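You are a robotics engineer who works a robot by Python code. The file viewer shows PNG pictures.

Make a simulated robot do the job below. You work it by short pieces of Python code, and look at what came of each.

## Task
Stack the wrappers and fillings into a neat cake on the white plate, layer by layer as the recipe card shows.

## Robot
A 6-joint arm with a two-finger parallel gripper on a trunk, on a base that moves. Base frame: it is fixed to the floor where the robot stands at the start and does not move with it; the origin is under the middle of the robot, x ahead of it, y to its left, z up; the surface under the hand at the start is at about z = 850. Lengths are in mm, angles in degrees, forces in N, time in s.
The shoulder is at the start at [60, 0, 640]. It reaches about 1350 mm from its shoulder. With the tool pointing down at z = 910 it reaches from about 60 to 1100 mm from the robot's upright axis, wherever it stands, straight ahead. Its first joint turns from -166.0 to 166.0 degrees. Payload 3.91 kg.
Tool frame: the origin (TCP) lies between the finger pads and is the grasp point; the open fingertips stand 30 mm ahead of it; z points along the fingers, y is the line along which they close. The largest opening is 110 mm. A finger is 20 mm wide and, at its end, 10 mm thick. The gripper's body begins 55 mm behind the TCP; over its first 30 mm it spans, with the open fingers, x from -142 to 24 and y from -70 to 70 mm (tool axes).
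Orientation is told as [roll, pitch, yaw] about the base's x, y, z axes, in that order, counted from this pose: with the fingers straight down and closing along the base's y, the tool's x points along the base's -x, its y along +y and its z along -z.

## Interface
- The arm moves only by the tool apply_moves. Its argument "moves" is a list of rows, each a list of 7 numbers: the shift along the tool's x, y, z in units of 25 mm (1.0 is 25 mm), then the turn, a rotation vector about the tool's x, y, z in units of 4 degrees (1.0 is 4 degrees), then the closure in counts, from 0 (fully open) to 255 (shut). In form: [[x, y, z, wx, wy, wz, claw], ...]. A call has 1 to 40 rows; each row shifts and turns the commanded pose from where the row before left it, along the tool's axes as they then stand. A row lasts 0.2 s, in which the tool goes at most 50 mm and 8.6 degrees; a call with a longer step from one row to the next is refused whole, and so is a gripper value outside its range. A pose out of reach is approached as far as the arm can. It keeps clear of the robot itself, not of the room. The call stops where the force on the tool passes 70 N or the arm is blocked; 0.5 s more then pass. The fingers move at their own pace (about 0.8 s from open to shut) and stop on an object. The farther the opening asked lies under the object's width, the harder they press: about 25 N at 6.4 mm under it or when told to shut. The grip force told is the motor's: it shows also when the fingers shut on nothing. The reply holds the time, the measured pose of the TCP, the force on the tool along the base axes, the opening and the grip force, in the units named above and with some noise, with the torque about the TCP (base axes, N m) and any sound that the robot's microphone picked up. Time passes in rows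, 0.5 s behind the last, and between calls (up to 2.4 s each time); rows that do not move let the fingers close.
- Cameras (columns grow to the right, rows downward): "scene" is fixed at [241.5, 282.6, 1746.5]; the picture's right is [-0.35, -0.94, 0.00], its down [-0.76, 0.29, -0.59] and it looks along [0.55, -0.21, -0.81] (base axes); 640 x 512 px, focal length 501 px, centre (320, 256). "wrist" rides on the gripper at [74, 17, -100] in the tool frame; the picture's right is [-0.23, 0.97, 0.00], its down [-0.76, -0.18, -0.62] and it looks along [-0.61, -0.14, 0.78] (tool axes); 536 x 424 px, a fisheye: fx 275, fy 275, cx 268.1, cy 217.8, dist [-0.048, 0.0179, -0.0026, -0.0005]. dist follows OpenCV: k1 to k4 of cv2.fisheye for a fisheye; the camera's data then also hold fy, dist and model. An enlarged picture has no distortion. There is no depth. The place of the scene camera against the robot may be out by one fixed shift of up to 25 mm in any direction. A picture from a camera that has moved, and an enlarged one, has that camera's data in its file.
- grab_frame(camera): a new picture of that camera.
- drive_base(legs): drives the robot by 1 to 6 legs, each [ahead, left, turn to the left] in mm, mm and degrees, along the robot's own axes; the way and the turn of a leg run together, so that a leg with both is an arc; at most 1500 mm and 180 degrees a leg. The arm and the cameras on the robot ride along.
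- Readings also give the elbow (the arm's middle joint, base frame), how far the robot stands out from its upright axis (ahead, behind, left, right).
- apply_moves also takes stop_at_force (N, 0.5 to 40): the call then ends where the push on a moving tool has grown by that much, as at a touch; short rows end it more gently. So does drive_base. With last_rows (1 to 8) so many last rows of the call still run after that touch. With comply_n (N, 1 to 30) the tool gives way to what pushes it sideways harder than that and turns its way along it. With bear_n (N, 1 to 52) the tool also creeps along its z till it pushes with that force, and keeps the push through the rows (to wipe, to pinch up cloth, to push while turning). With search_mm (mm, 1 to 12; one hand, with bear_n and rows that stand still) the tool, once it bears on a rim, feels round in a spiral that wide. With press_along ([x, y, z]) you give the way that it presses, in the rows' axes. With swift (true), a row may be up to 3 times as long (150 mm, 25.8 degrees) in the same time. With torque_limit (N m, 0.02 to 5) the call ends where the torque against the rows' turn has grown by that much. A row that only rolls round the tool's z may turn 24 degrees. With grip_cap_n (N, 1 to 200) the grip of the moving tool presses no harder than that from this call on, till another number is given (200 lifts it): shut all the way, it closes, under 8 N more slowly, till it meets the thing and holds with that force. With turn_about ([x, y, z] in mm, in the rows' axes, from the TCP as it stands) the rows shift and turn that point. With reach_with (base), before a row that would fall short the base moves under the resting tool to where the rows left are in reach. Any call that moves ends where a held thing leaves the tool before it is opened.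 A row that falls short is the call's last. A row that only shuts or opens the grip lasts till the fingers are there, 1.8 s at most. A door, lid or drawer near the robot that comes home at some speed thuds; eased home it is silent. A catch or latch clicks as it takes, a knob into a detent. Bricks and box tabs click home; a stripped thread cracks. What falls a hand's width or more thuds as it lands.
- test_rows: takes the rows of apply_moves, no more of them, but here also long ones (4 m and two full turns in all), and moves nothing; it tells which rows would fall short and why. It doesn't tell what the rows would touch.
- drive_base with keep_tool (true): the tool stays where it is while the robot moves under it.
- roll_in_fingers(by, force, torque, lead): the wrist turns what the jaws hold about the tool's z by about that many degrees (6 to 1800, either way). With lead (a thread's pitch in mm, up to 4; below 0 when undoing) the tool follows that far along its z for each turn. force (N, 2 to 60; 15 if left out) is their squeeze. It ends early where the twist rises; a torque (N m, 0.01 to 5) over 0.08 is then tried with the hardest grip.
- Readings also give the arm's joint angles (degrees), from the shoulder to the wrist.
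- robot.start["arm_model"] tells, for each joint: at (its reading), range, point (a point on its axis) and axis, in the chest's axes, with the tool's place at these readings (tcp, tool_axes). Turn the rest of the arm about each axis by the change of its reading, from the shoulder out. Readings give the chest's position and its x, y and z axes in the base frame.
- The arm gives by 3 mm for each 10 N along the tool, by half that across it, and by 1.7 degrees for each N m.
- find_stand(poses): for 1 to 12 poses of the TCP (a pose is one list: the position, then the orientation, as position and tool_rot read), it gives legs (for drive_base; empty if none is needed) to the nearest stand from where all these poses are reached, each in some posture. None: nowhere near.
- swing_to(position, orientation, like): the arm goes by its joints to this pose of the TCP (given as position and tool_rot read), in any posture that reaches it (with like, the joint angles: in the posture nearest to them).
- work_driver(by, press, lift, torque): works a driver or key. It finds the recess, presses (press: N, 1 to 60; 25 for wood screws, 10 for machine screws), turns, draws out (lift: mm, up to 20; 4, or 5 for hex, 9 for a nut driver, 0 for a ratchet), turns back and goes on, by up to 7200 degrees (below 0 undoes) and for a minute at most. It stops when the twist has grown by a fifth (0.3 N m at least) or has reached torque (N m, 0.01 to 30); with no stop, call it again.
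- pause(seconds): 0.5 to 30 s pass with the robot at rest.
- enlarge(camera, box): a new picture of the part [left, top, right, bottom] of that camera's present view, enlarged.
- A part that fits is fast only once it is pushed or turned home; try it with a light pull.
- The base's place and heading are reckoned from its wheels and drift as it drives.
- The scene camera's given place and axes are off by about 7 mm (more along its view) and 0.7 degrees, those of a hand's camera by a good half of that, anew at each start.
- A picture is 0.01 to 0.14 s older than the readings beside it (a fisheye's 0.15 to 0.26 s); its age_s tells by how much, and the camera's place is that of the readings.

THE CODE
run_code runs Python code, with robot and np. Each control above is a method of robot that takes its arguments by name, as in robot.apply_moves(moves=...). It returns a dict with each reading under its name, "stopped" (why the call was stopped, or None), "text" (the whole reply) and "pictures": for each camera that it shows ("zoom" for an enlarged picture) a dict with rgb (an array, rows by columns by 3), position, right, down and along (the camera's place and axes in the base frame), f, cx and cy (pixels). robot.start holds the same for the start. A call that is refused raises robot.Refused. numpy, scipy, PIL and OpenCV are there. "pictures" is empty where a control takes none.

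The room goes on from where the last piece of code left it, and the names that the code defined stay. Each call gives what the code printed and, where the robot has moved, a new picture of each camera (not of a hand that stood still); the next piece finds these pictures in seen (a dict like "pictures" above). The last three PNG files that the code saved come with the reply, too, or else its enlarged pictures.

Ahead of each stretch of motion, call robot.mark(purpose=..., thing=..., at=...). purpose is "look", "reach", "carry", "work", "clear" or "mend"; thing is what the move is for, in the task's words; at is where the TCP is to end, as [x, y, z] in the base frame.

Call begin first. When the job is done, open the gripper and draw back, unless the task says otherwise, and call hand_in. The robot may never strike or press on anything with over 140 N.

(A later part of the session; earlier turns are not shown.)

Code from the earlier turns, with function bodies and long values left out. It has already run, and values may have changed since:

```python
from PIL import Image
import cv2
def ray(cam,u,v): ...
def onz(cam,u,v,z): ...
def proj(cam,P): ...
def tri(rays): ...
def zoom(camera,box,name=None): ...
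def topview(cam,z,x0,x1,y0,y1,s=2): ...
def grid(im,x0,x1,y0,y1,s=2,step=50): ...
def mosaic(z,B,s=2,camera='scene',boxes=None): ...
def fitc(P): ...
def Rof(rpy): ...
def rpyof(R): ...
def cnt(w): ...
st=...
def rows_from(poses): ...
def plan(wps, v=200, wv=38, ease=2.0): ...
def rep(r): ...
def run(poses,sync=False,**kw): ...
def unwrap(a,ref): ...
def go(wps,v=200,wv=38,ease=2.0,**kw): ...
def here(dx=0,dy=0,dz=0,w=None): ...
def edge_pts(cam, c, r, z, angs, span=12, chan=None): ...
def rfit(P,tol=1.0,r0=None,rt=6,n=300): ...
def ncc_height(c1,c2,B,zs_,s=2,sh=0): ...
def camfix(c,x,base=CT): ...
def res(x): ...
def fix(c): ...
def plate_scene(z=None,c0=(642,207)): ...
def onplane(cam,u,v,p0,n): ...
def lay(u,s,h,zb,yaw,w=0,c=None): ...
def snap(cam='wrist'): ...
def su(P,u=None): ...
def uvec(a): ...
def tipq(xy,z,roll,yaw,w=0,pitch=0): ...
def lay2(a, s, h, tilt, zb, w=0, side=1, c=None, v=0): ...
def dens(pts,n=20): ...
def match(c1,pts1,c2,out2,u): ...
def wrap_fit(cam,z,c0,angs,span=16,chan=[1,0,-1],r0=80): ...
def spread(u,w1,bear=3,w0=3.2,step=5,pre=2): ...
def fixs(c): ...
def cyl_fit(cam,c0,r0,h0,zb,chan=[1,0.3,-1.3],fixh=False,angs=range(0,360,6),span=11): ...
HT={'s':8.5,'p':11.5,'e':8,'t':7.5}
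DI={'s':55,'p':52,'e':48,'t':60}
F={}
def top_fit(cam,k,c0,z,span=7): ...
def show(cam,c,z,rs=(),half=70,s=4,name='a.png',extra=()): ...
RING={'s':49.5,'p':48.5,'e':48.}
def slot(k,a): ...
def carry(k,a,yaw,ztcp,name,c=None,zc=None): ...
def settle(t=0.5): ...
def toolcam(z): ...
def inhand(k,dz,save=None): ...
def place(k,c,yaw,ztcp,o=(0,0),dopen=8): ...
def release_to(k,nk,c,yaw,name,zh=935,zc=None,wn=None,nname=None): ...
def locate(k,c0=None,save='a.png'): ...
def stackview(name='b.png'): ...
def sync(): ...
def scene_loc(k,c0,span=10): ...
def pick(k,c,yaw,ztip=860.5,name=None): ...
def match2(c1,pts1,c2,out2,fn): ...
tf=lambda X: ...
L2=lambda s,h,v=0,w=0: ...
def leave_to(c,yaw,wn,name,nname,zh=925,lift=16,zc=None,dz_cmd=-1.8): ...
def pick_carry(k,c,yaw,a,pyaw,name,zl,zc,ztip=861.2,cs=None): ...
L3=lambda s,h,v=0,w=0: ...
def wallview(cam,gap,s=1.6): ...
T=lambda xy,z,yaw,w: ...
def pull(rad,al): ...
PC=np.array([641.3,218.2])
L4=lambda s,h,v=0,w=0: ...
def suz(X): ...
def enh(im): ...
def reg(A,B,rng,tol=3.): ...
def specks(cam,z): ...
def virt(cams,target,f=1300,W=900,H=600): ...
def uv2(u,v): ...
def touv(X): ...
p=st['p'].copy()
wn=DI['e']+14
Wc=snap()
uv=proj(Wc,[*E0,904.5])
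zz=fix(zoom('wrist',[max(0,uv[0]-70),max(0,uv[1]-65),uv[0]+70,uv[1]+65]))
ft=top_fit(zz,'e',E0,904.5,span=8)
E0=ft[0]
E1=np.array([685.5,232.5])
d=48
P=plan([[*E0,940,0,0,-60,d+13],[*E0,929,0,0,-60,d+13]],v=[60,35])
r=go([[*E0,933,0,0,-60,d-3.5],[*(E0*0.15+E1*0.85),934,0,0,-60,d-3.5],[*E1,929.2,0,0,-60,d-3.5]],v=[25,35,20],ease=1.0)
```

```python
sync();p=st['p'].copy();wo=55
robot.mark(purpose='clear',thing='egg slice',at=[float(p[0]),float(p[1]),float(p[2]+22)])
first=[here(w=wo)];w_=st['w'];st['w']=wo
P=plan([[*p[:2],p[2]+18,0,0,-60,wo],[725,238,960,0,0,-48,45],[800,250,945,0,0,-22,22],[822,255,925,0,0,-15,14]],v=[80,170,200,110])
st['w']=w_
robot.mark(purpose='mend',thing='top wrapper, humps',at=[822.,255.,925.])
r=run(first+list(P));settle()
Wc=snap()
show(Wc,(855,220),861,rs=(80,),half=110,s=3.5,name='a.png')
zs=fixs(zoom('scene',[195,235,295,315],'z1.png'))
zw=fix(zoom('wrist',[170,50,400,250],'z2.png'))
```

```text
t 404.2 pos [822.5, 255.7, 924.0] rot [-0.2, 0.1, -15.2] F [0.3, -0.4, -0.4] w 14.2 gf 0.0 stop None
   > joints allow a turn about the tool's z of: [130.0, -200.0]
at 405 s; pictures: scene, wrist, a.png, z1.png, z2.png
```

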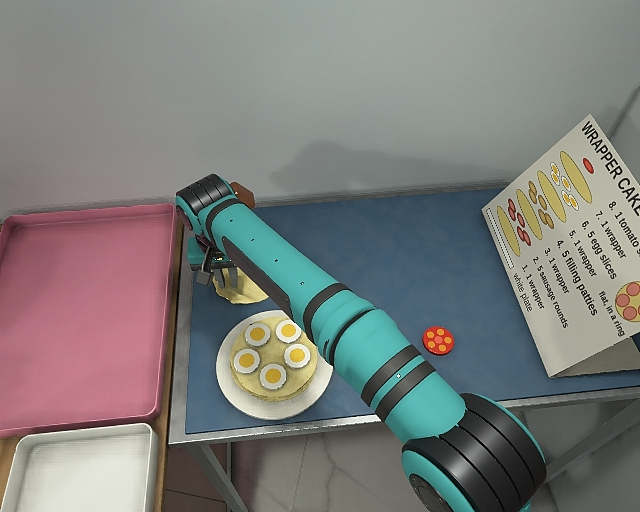

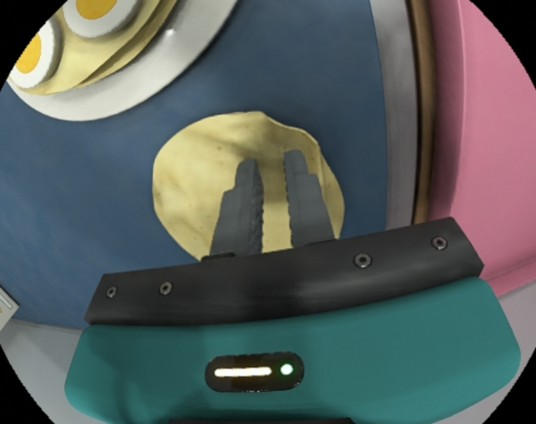

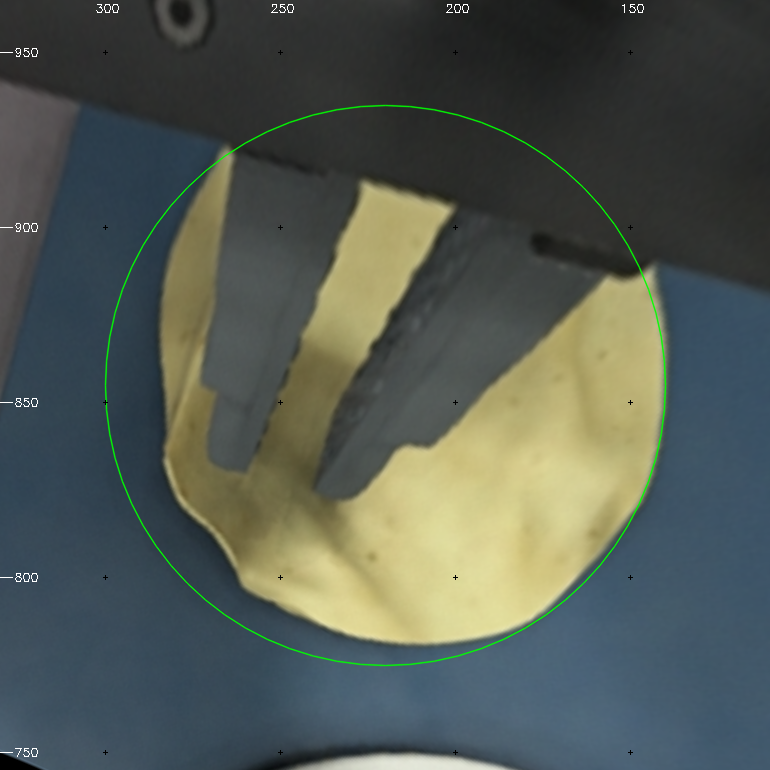

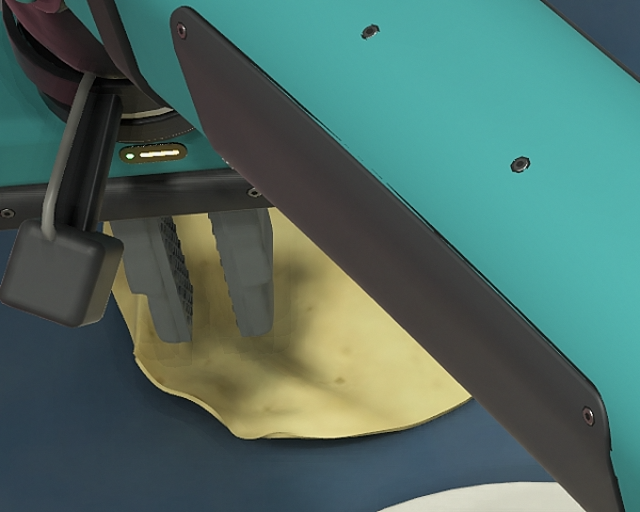

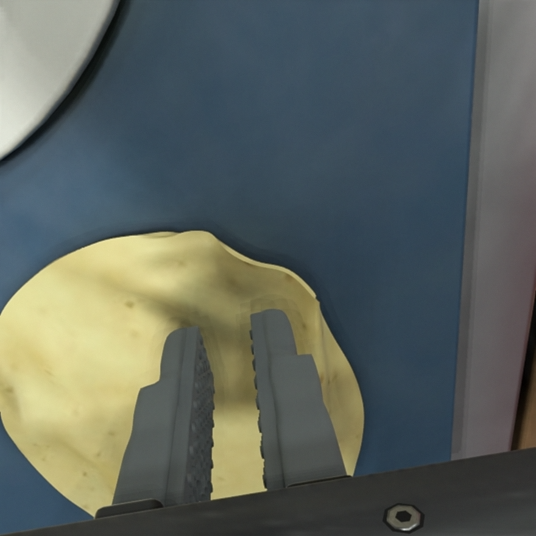

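```python
sync()
robot.mark(purpose='mend',thing='top wrapper, press the humps flat',at=[814.,250.,890.])
r=go([[816,251,908,0,0,-15,14],[814,250,889,0,0,-15,14]],v=[70,45],ease=1.0)
r=go([[814,250,906,0,0,-15,14],[830,260,916,0,0,-15,6],[843,267,907,0,0,-15,4],[844,268,889,0,0,-15,4]],v=[60,80,80,45],ease=1.0)
r=go([[844,268,906,0,0,-15,4],[858,264,920,0,0,-15,20],[872,257,922,0,0,-15,34]],v=[60,80,80],ease=1.0)
settle()
Wc=snap()
show(Wc,(861,217),861,rs=(80,),half=110,s=3.5,name='a.png')
zs=fixs(zoom('scene',[195,235,295,315],'z1.png'))
zw=fix(zoom('wrist',[170,30,400,230],'z2.png'))
```

```text
t 406.0 pos [815.3, 249.9, 890.5] rot [-0.1, 0.1, -15.2] F [0.0, 1.5, 2.3] w 14.2 gf 0.2 stop None
   > joints allow a turn about the tool's z of: [130.0, -200.0]
t 407.9 pos [844.4, 267.3, 890.3] rot [-0.2, 0.1, -15.2] F [0.2, -0.7, 3.4] w 4.5 gf 0.2 stop None
   > joints allow a turn about the tool's z of: [130.0, -200.0]
t 409.4 pos [872.1, 256.5, 922.1] rot [0.0, 0.1, -15.2] F [0.8, 0.7, -0.4] w 34.2 gf 0.2 stop None
   > joints allow a turn about the tool's z of: [140.0, -200.0]
at 410 s; pictures: scene, wrist, a.png, z1.png, z2.png
```

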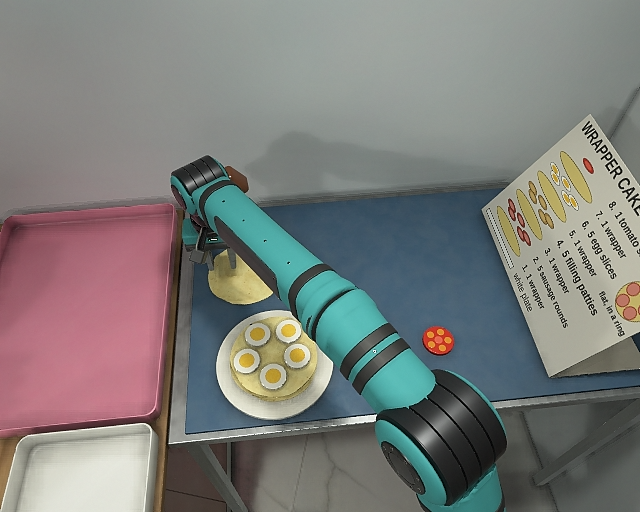

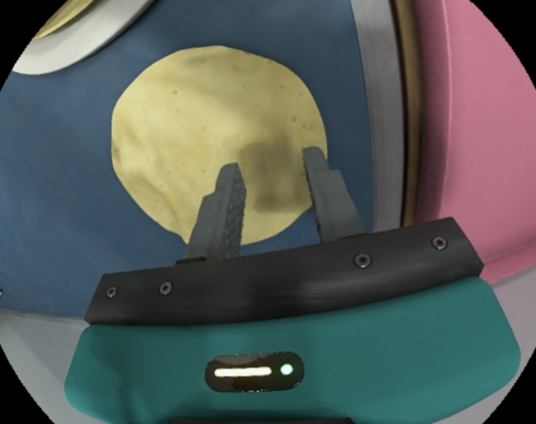

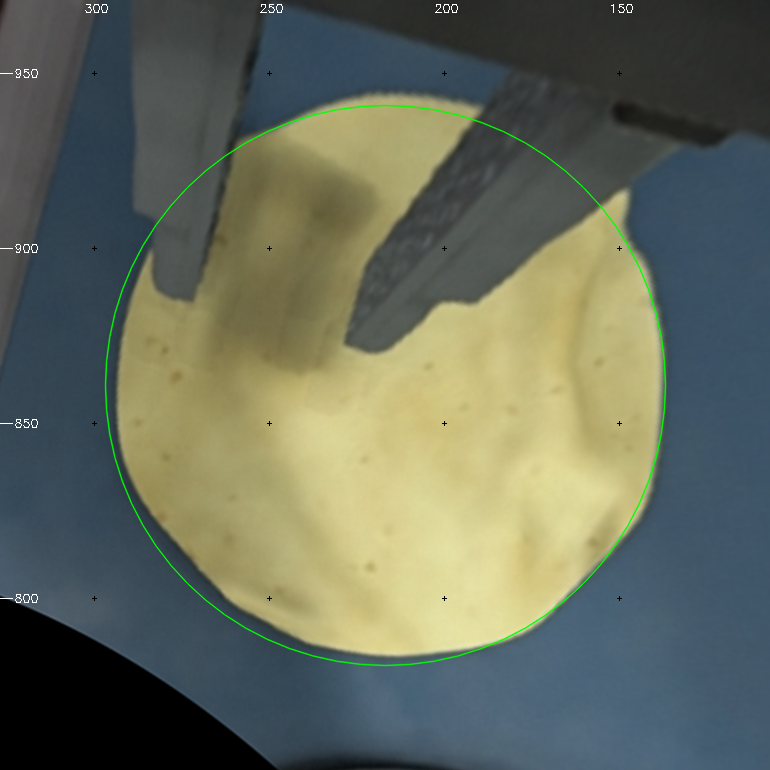

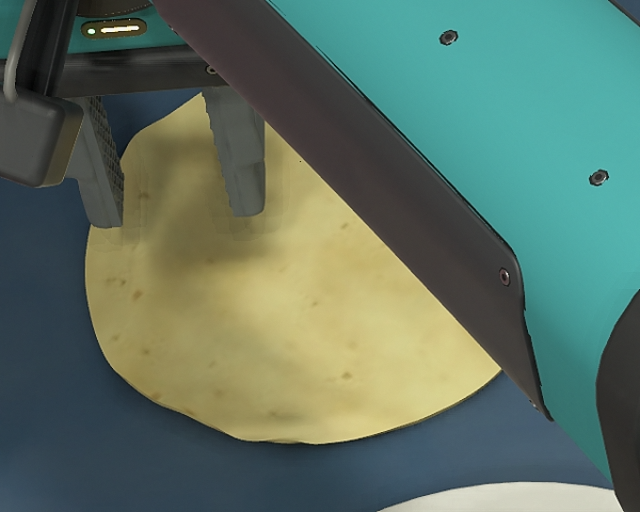

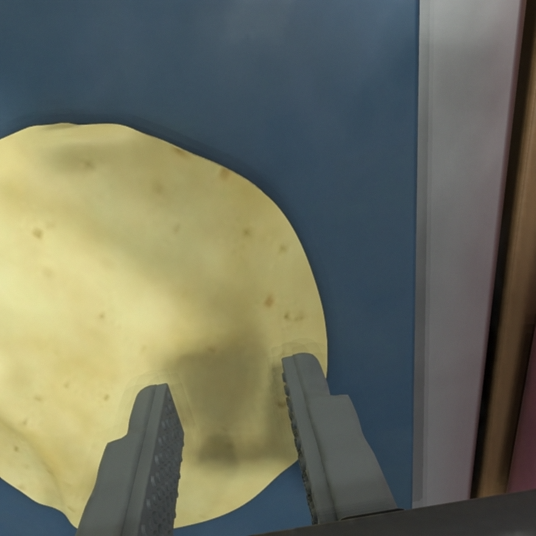

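```python
sync()
PP=np.array([864.5,267.5])
robot.mark(purpose='reach',thing='top wrapper',at=[864.5,267.5,891.])
r=go([[*PP,905,0,0,-2,28],[*PP,893.5,0,0,-2,28]],v=[70,40],ease=1.0)
r=run([here()]*4+[here(w=0)],bear_n=10,sync=True)
zs=fixs(zoom('scene',[195,235,295,315],'z1.png'))
show(snap(),(863,228),861,rs=(80,),half=110,s=3.5,name='a.png')
```

```text
t 411.4 pos [864.1, 268.1, 894.5] rot [0.2, 0.1, -2.3] F [0.6, -0.6, -1.1] w 27.9 gf 0.2 stop None
   > joints allow a turn about the tool's z of: [150.0, -190.0]
t 417.3 pos [864.0, 267.0, 890.3] rot [-0.1, -0.2, -2.3] F [1.4, -0.7, 10.1] w 4.1 gf 7.4 stop None
   > mean force: [0.53, -0.69, 9.65]
   > joints allow a turn about the tool's z of: [150.0, -190.0]
at 417 s; pictures: scene, wrist, z1.png, a.png
```

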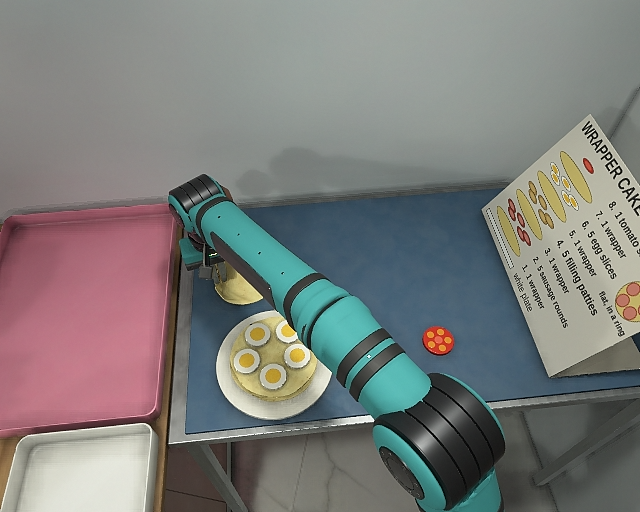

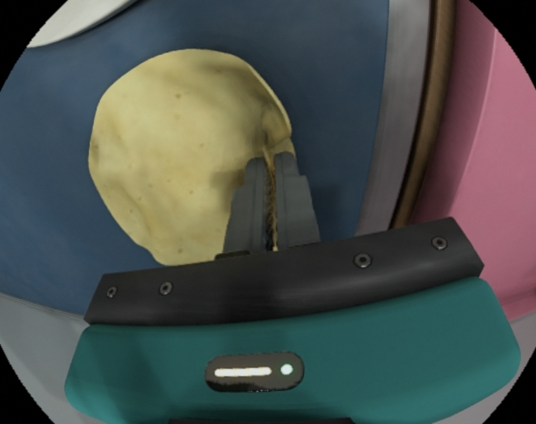

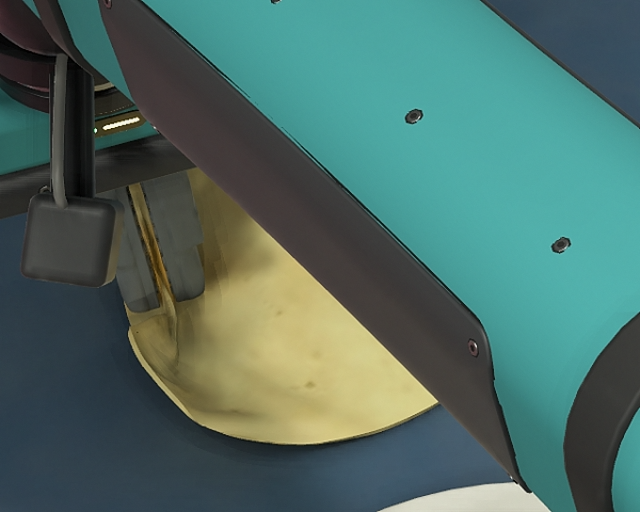

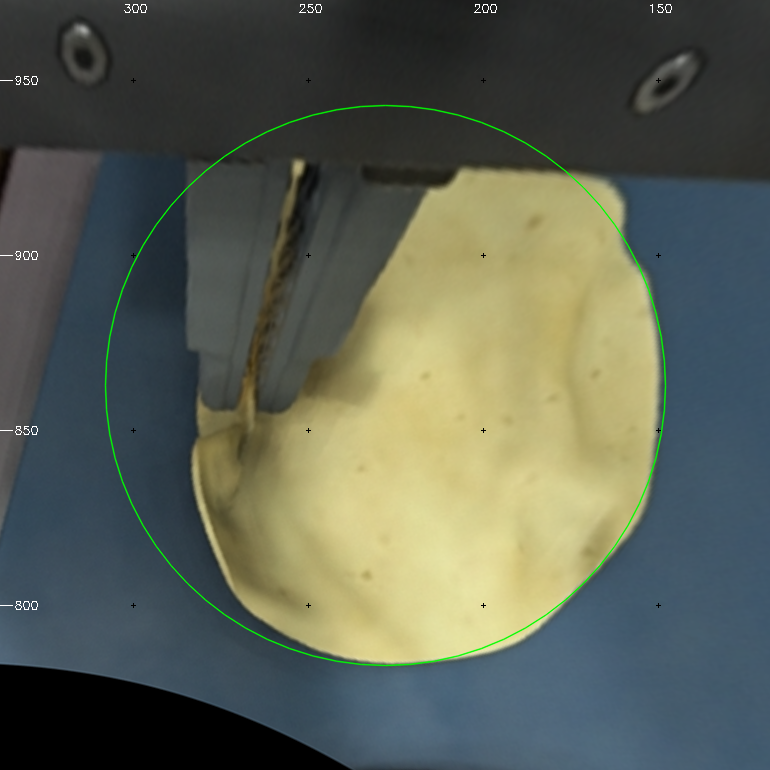

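```python
st['p'][2]-=3.0
A=91;ZR=904.5
q0=lay2(A,-78,146,0,ZR)
print(np.round(q0,1))
robot.mark(purpose='carry',thing='top wrapper',at=[float(x) for x in lay2(A,39,3,0,ZR)[:3]])
r=go([[864,265,915,0,0,-2,0],[863,243,968,0,0,-2,0],[855,200,1030,0,0,-1,0],[800,152,1082,0,0,0,0],[710,138,1087,0,0,1,0],q0],v=[70,130,160,170,170,110],ease=2.0)
settle(1.0)
S=fixs(snap('scene'));c=proj(S,[q0[0],q0[1],980])
zs=fixs(zoom('scene',[c[0]-60,c[1]-55,c[0]+60,c[1]+65],'z1.png'))
zw=fix(zoom('wrist',[180,10,380,200],'z2.png'))
```

```text
[ 642.7  140.2 1080.5    0.     0.     1.     0. ]
t 421.2 pos [642.9, 141.5, 1080.1] rot [0.1, -0.2, 0.8] F [-0.4, 0.3, -0.1] w 3.7 gf 7.3 stop None
   > joints allow a turn about the tool's z of: [160.0, -180.0]
at 424 s; pictures: scene, wrist, z1.png, z2.png
```

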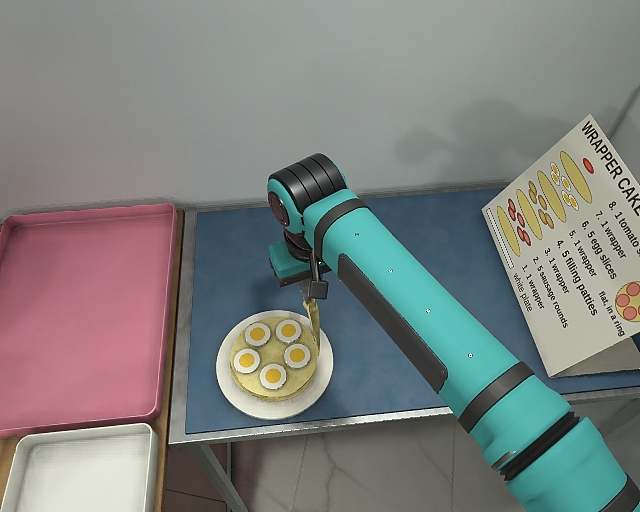

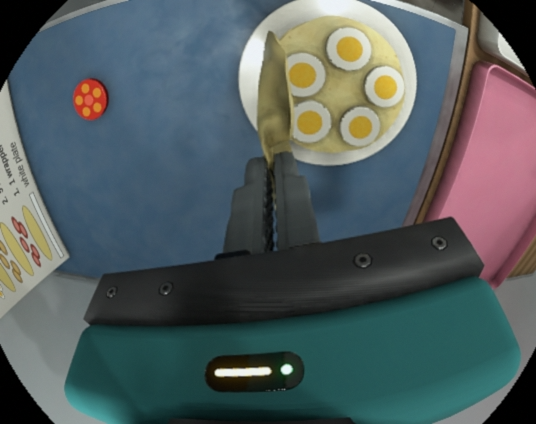

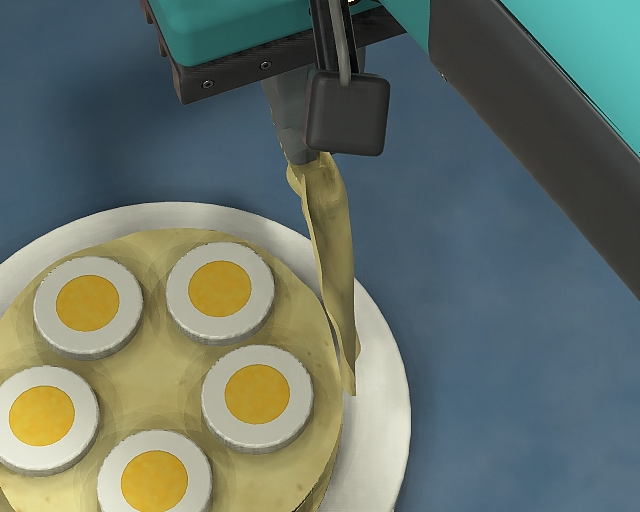

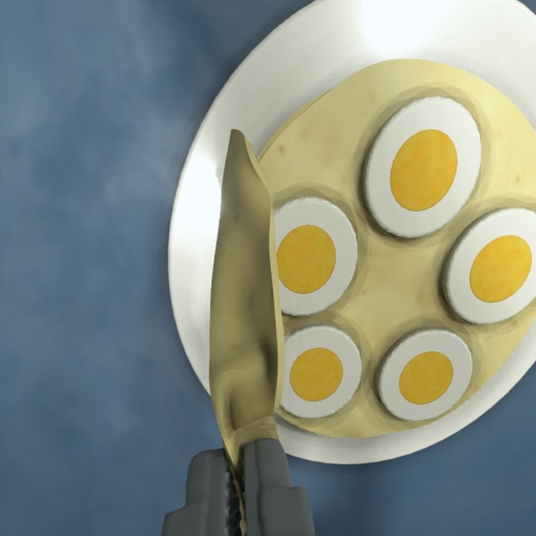

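```python
p=np.array(st['last']['position']);print(p)
zs2=fixs(zoom('scene',[290,285,350,365]))
for cam,name in [(zs2,'z1.png'),(zw,'z2.png')]:
    im=cam['rgb'].copy()
    for dy,col in [(0,(0,255,0)),(-10,(255,0,0))]:
        pts=[proj(cam,[p[0]+80*np.cos(t),p[1]+dy,p[2]-30-42+80*np.sin(t)]) for t in np.radians(np.arange(150,391,5))]
        cv2.polylines(im,[np.int32(pts)],False,col,1,cv2.LINE_AA)
        for t in (180,225,270,315):
            q=proj(cam,[p[0]+80*np.cos(np.radians(t)),p[1]+dy,p[2]-30-42+80*np.sin(np.radians(t))]);cv2.circle(im,tuple(np.int32(q)),3,col,1);cv2.putText(im,str(t),tuple(np.int32(q+[6,0])),0,0.4,col)
    Image.fromarray(im).save(name)
Wc=snap()
for a in (-53,19,91,163,235):
    try: print(a,slot('e',a).round(1),top_fit(fix(zoom('wrist',[270,10,420,165])),'e',slot('e',a),904.5,span=6))
    except Exception as e: print(a,e)
```

```text
[ 642.8  141.5 1080.3]
-53 [669.6 180.7] (array([673.9, 179.1]), np.float64(23.8), np.float64(0.16), 57, 72)
19 [685.7 233.5] (array([688.5, 235.5]), np.float64(23.9), np.float64(0.16), 72, 72)
91 [640.5 265.2] (array([644.1, 269.2]), np.float64(23.8), np.float64(0.21), 71, 72)
163 [596.4 231.9] (array([598.5, 233.7]), np.float64(23.8), np.float64(0.17), 72, 72)
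235 [614.3 179.7] (array([620.1, 180.5]), np.float64(23.9), np.float64(0.23), 48, 72)
at 424 s; pictures: z1.png, z2.png
```

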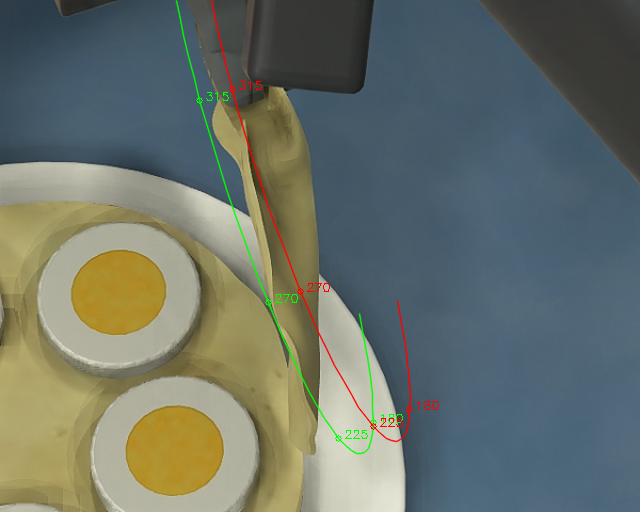

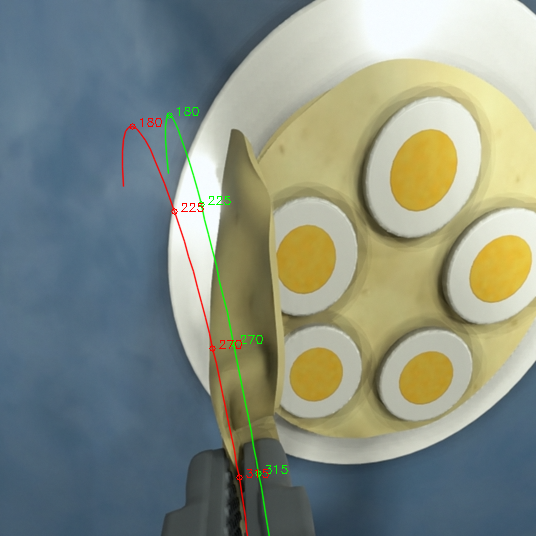

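```python
arc=[(-77,126),(-69,114.5),(-46,107),(-20,95),(0,80)]
r=go([lay2(A,s,h,0,ZR) for s,h in arc],v=[60,55,60,65,65],ease=1.5)
zs=fixs(zoom('scene',[215,290,355,410],'z1.png'))
zw=fix(zoom('wrist',[130,10,400,220],'z2.png'))
```

```text
t 426.4 pos [642.1, 217.9, 1015.1] rot [0.0, -0.1, 0.8] F [-0.4, -0.2, 0.2] w 3.7 gf 6.9 stop None
   > joints allow a turn about the tool's z of: [150.0, -190.0]
at 427 s; pictures: scene, wrist, z1.png, z2.png
```

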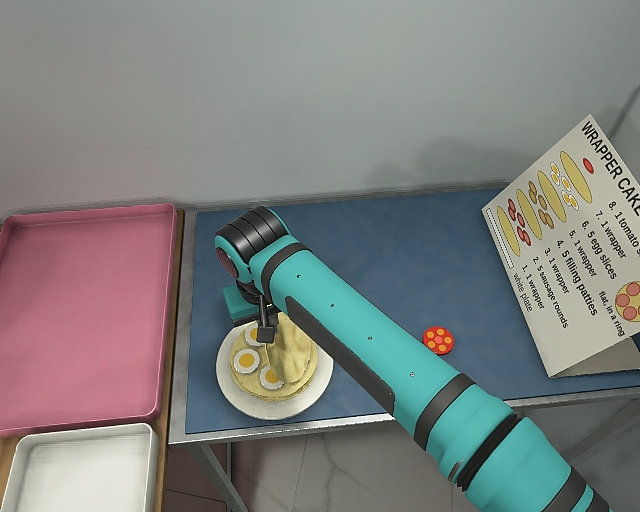

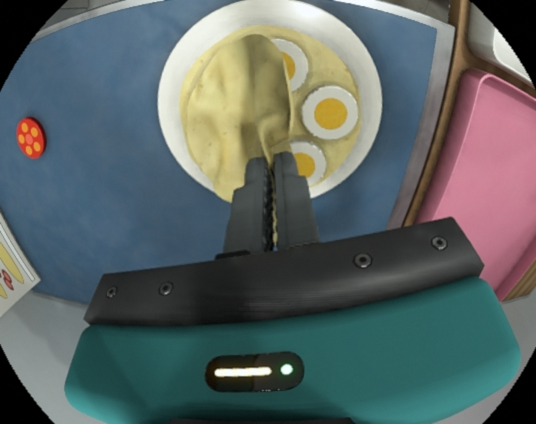

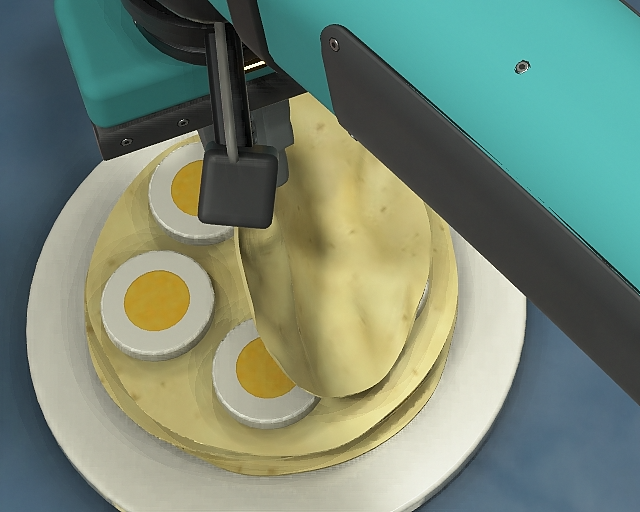

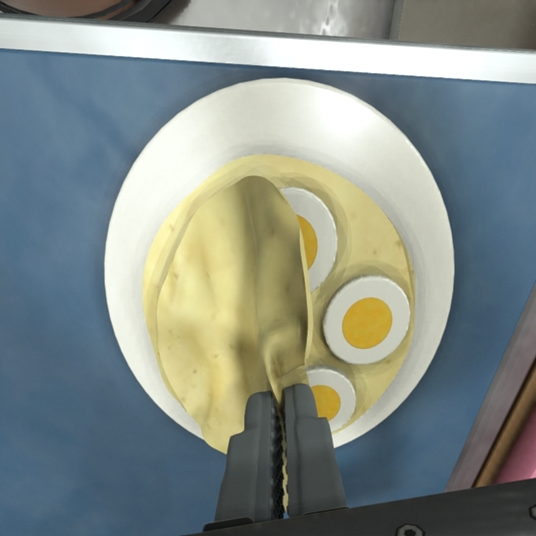

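```python
show(snap(),PC,906,rs=(80,),half=110,s=3.5,name='a.png')
show(zs,PC,906,rs=(80,),half=110,s=3.5,name='b.png')
```

```text
at 427 s; pictures: a.png, b.png
```

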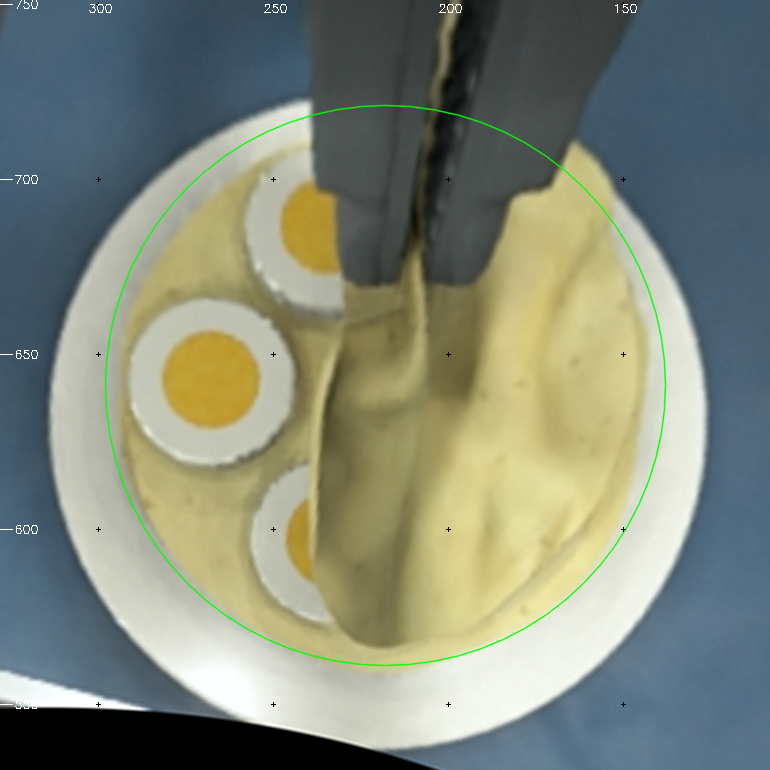

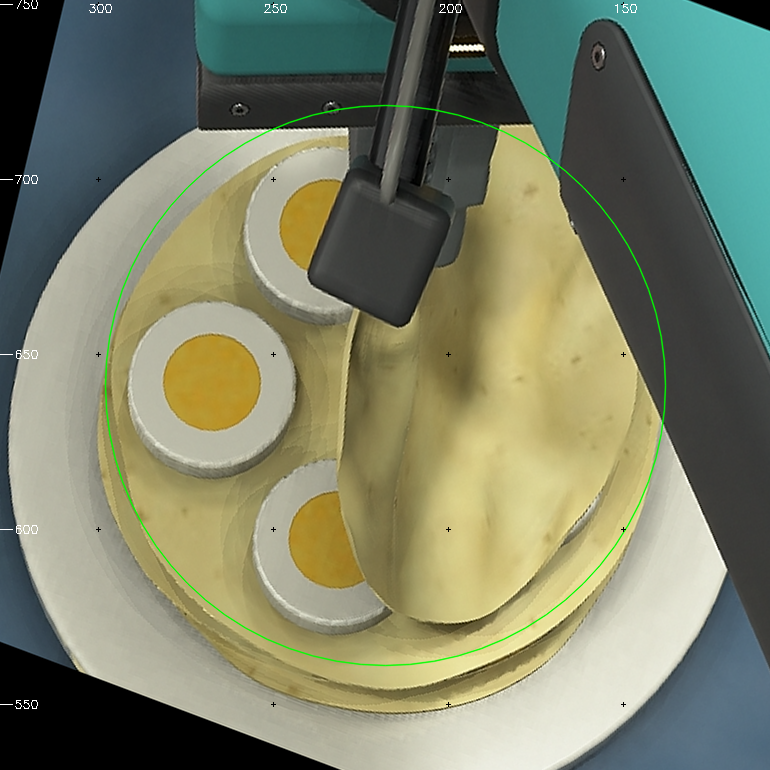

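```python
arc=[(14,64,1.5),(26,45,2.5),(35,24,3),(39,10,3)]
r=go([lay2(A,s,h,0,ZR,v=v) for s,h,v in arc],v=[60,60,55,40],ease=1.5)
settle()
zs=fixs(zoom('scene',[205,300,345,426],'z1.png'))
show(snap(),PC,906.5,rs=(80,),half=110,s=3.5,name='a.png')
show(zs,PC,906.5,rs=(80,),half=110,s=3.5,name='b.png')
```

```text
t 428.8 pos [638.2, 259.0, 942.6] rot [0.0, -0.1, 0.9] F [0.0, 0.3, -0.1] w 3.7 gf 7.6 stop None
   > joints allow a turn about the tool's z of: [150.0, -190.0]
at 429 s; pictures: scene, wrist, z1.png, a.png, b.png
```

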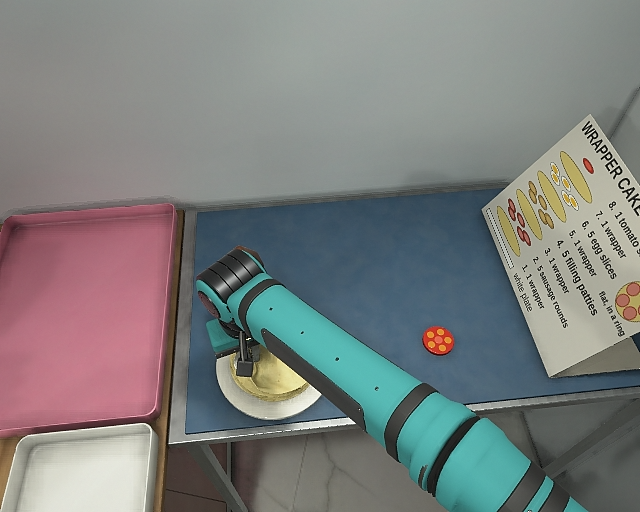

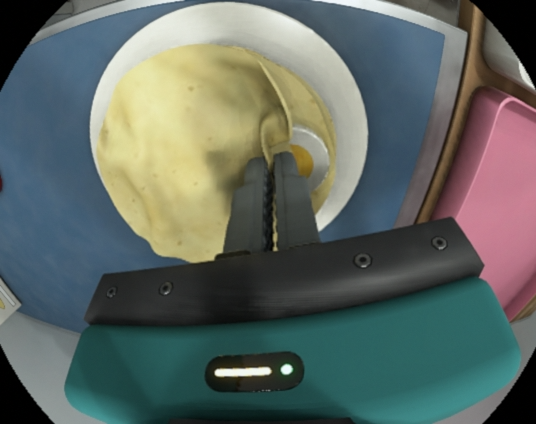

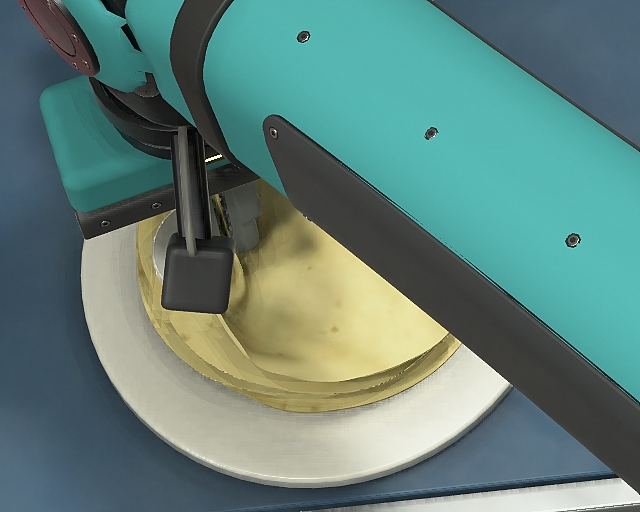

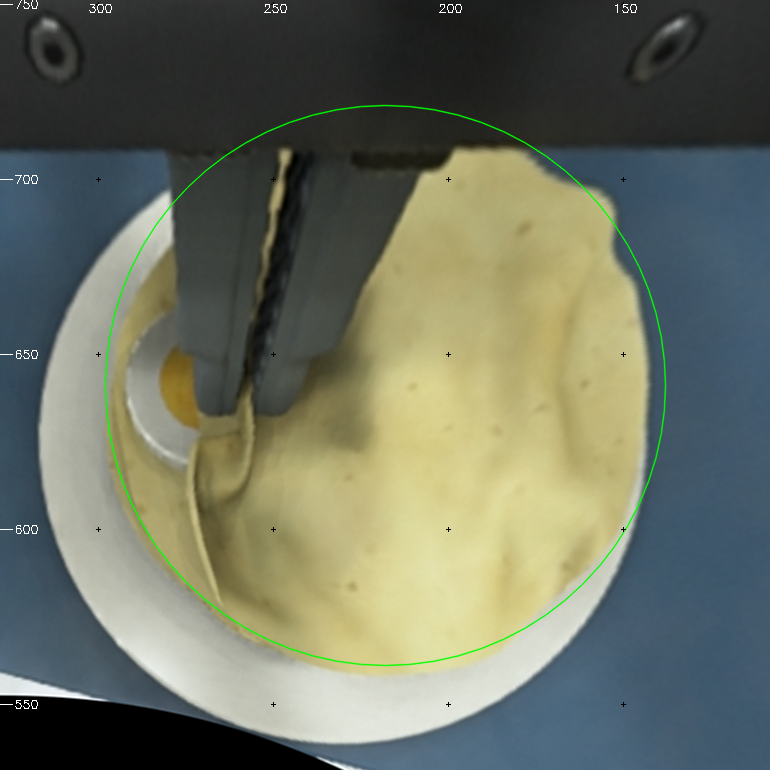

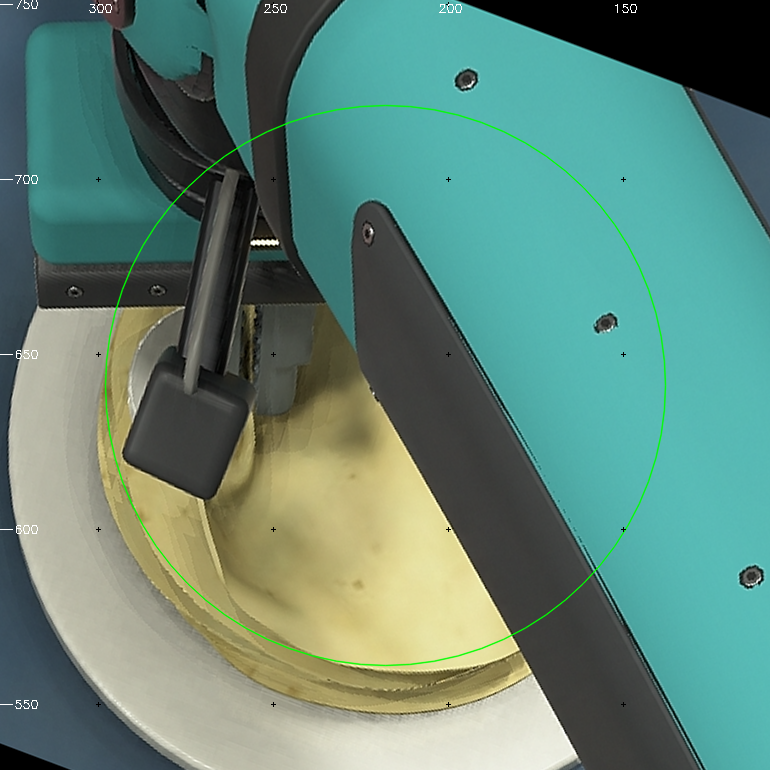

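```python
robot.mark(purpose='work',thing='top wrapper, spread the pinch flat',at=[640.,271.,937.])
sync()
r=run([[639.5,257.5,940,0,0,1,0],[640,257,938.5,0,0,1,0]])
r=spread(uvec(91),32,bear=4.5,w0=3.7,step=5,pre=3)
zs=fixs(zoom('scene',[205,300,345,426],'z1.png'))
zw=fix(zoom('wrist',[170,20,390,240],'z2.png'))
show(snap(),PC,906.5,rs=(80,),half=110,s=3.5,name='a.png')
```

```text
t 430.2 pos [640.5, 258.1, 941.3] rot [0.0, -0.1, 0.9] F [0.4, 0.7, 0.2] w 3.7 gf 6.8 stop None
   > joints allow a turn about the tool's z of: [150.0, -190.0]
t 432.5 pos [638.9, 269.0, 936.6] rot [-0.2, 0.0, 0.6] F [0.2, -1.0, 4.2] w 31.4 gf 0.4 stop None
   > joints allow a turn about the tool's z of: [140.0, -190.0]
at 433 s; pictures: scene, wrist, z1.png, z2.png, a.png
```

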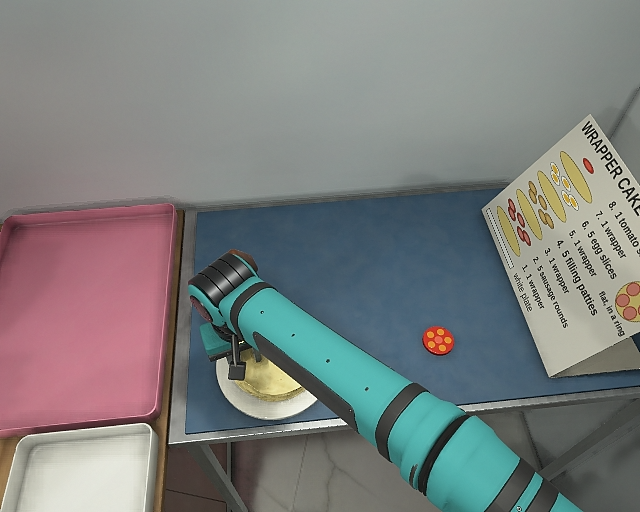

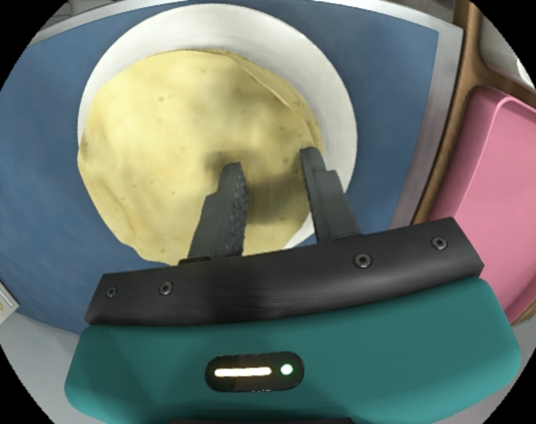

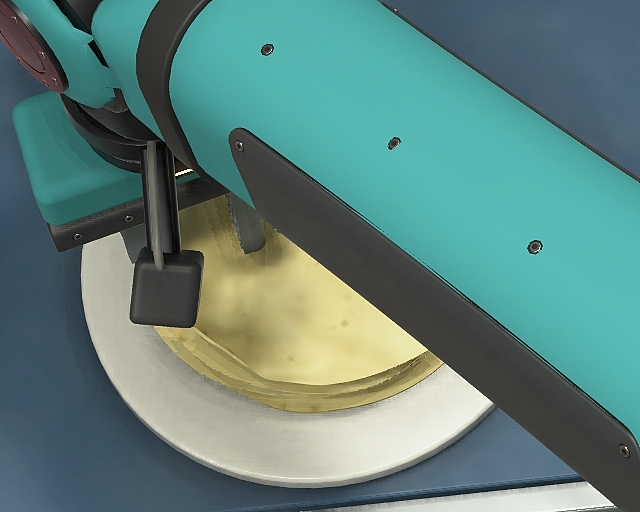

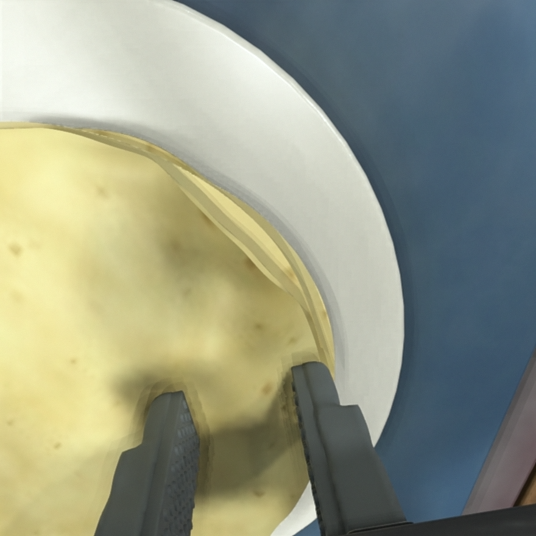

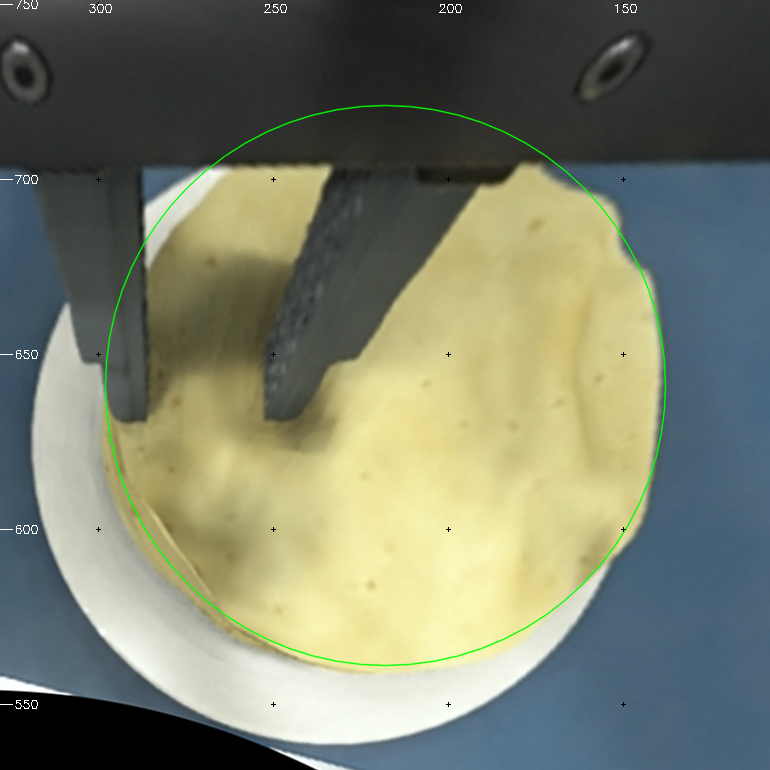

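```python
r=leave_to(F['t']+np.array([0,1.5]),0,75,'top wrapper','tomato slice',zh=925,lift=16,zc=972,dz_cmd=-1.4)
ct=locate('t')
zs=fixs(zoom('scene',[205,300,345,426],'z1.png'))
show(zs,PC,906.5,rs=(80,),half=120,s=3.5,name='b.png')
```

```text
t 436.8 pos [569.9, -88.9, 925.0] rot [0.3, 0.2, -0.3] F [0.7, -0.2, 0.3] w 75.3 gf 0.1 stop None
   > joints allow a turn about the tool's z of: [180.0, -160.0]
t at (array([570.7, -90.3]), np.float64(30.0), np.float64(0.12), 64, 72) scene [570.7 -93.5]
at 437 s; pictures: scene, wrist, a.png, z1.png, b.png
```

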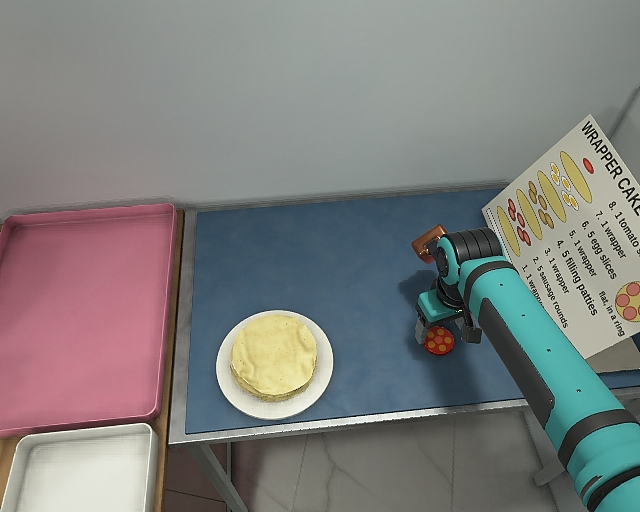

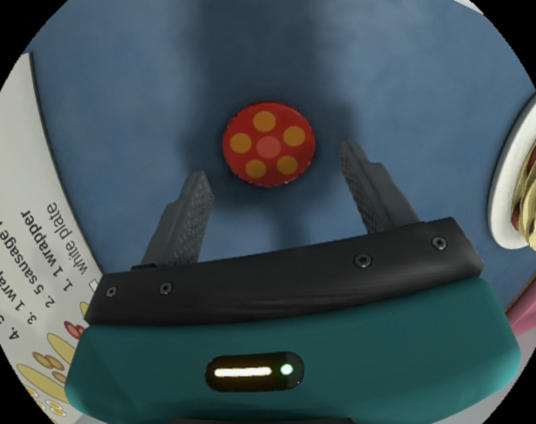

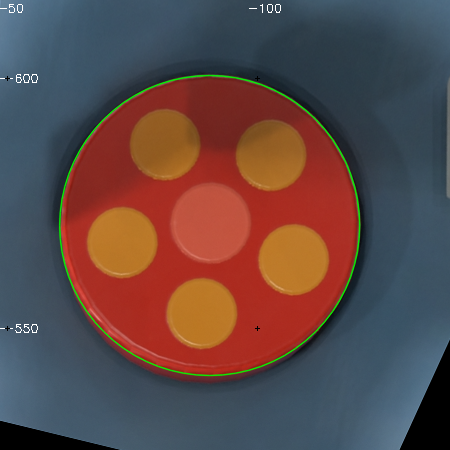

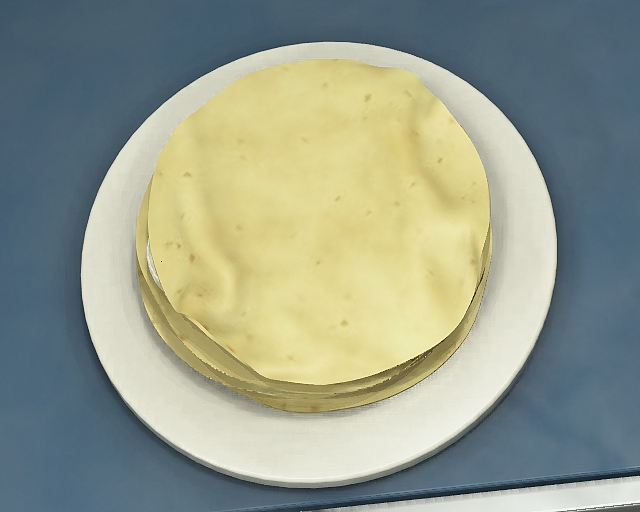

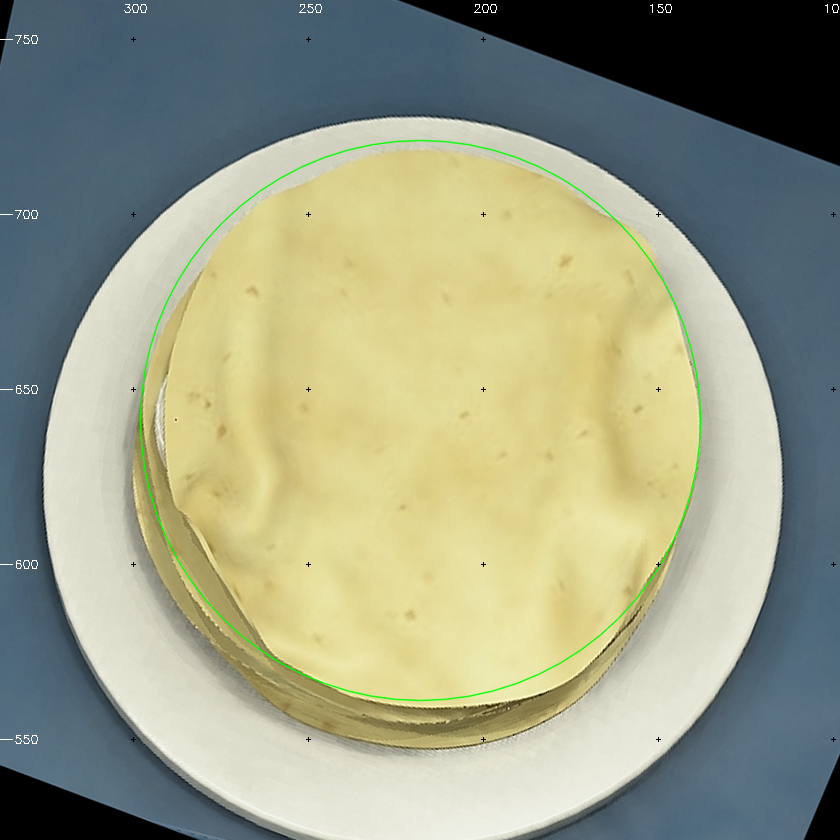

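```python
CT=np.array([640.8,217.5])
o,ztcp=pick_carry('t',ct,0,0,0,'tomato slice',zl=907.0,zc=972,ztip=861.2,cs=CT)
print(o,ztcp)
show(snap(),PC,906.5,rs=(80,),half=110,s=3.5,name='a.png')
```

```text
t 439.3 pos [570.9, -90.2, 891.5] rot [0.3, -0.3, -0.3] F [0.7, 0.6, -0.5] w 58.4 gf 7.2 stop None
   > mean force: [0.02, 0.08, 0.36]
   > joints allow a turn about the tool's z of: [180.0, -160.0]
t 442.8 pos [642.3, 216.9, 955.9] rot [0.2, -0.3, -0.3] F [-0.1, -1.0, -1.7] w 58.4 gf 7.3 stop None
   > joints allow a turn about the tool's z of: [150.0, -190.0]
in hand (ahead,left) [-5.   0.2] (np.float64(29.1), np.float64(0.25), 32, 72)
[-5.   0.2] 940.0
at 443 s; pictures: scene, wrist, a.png
```

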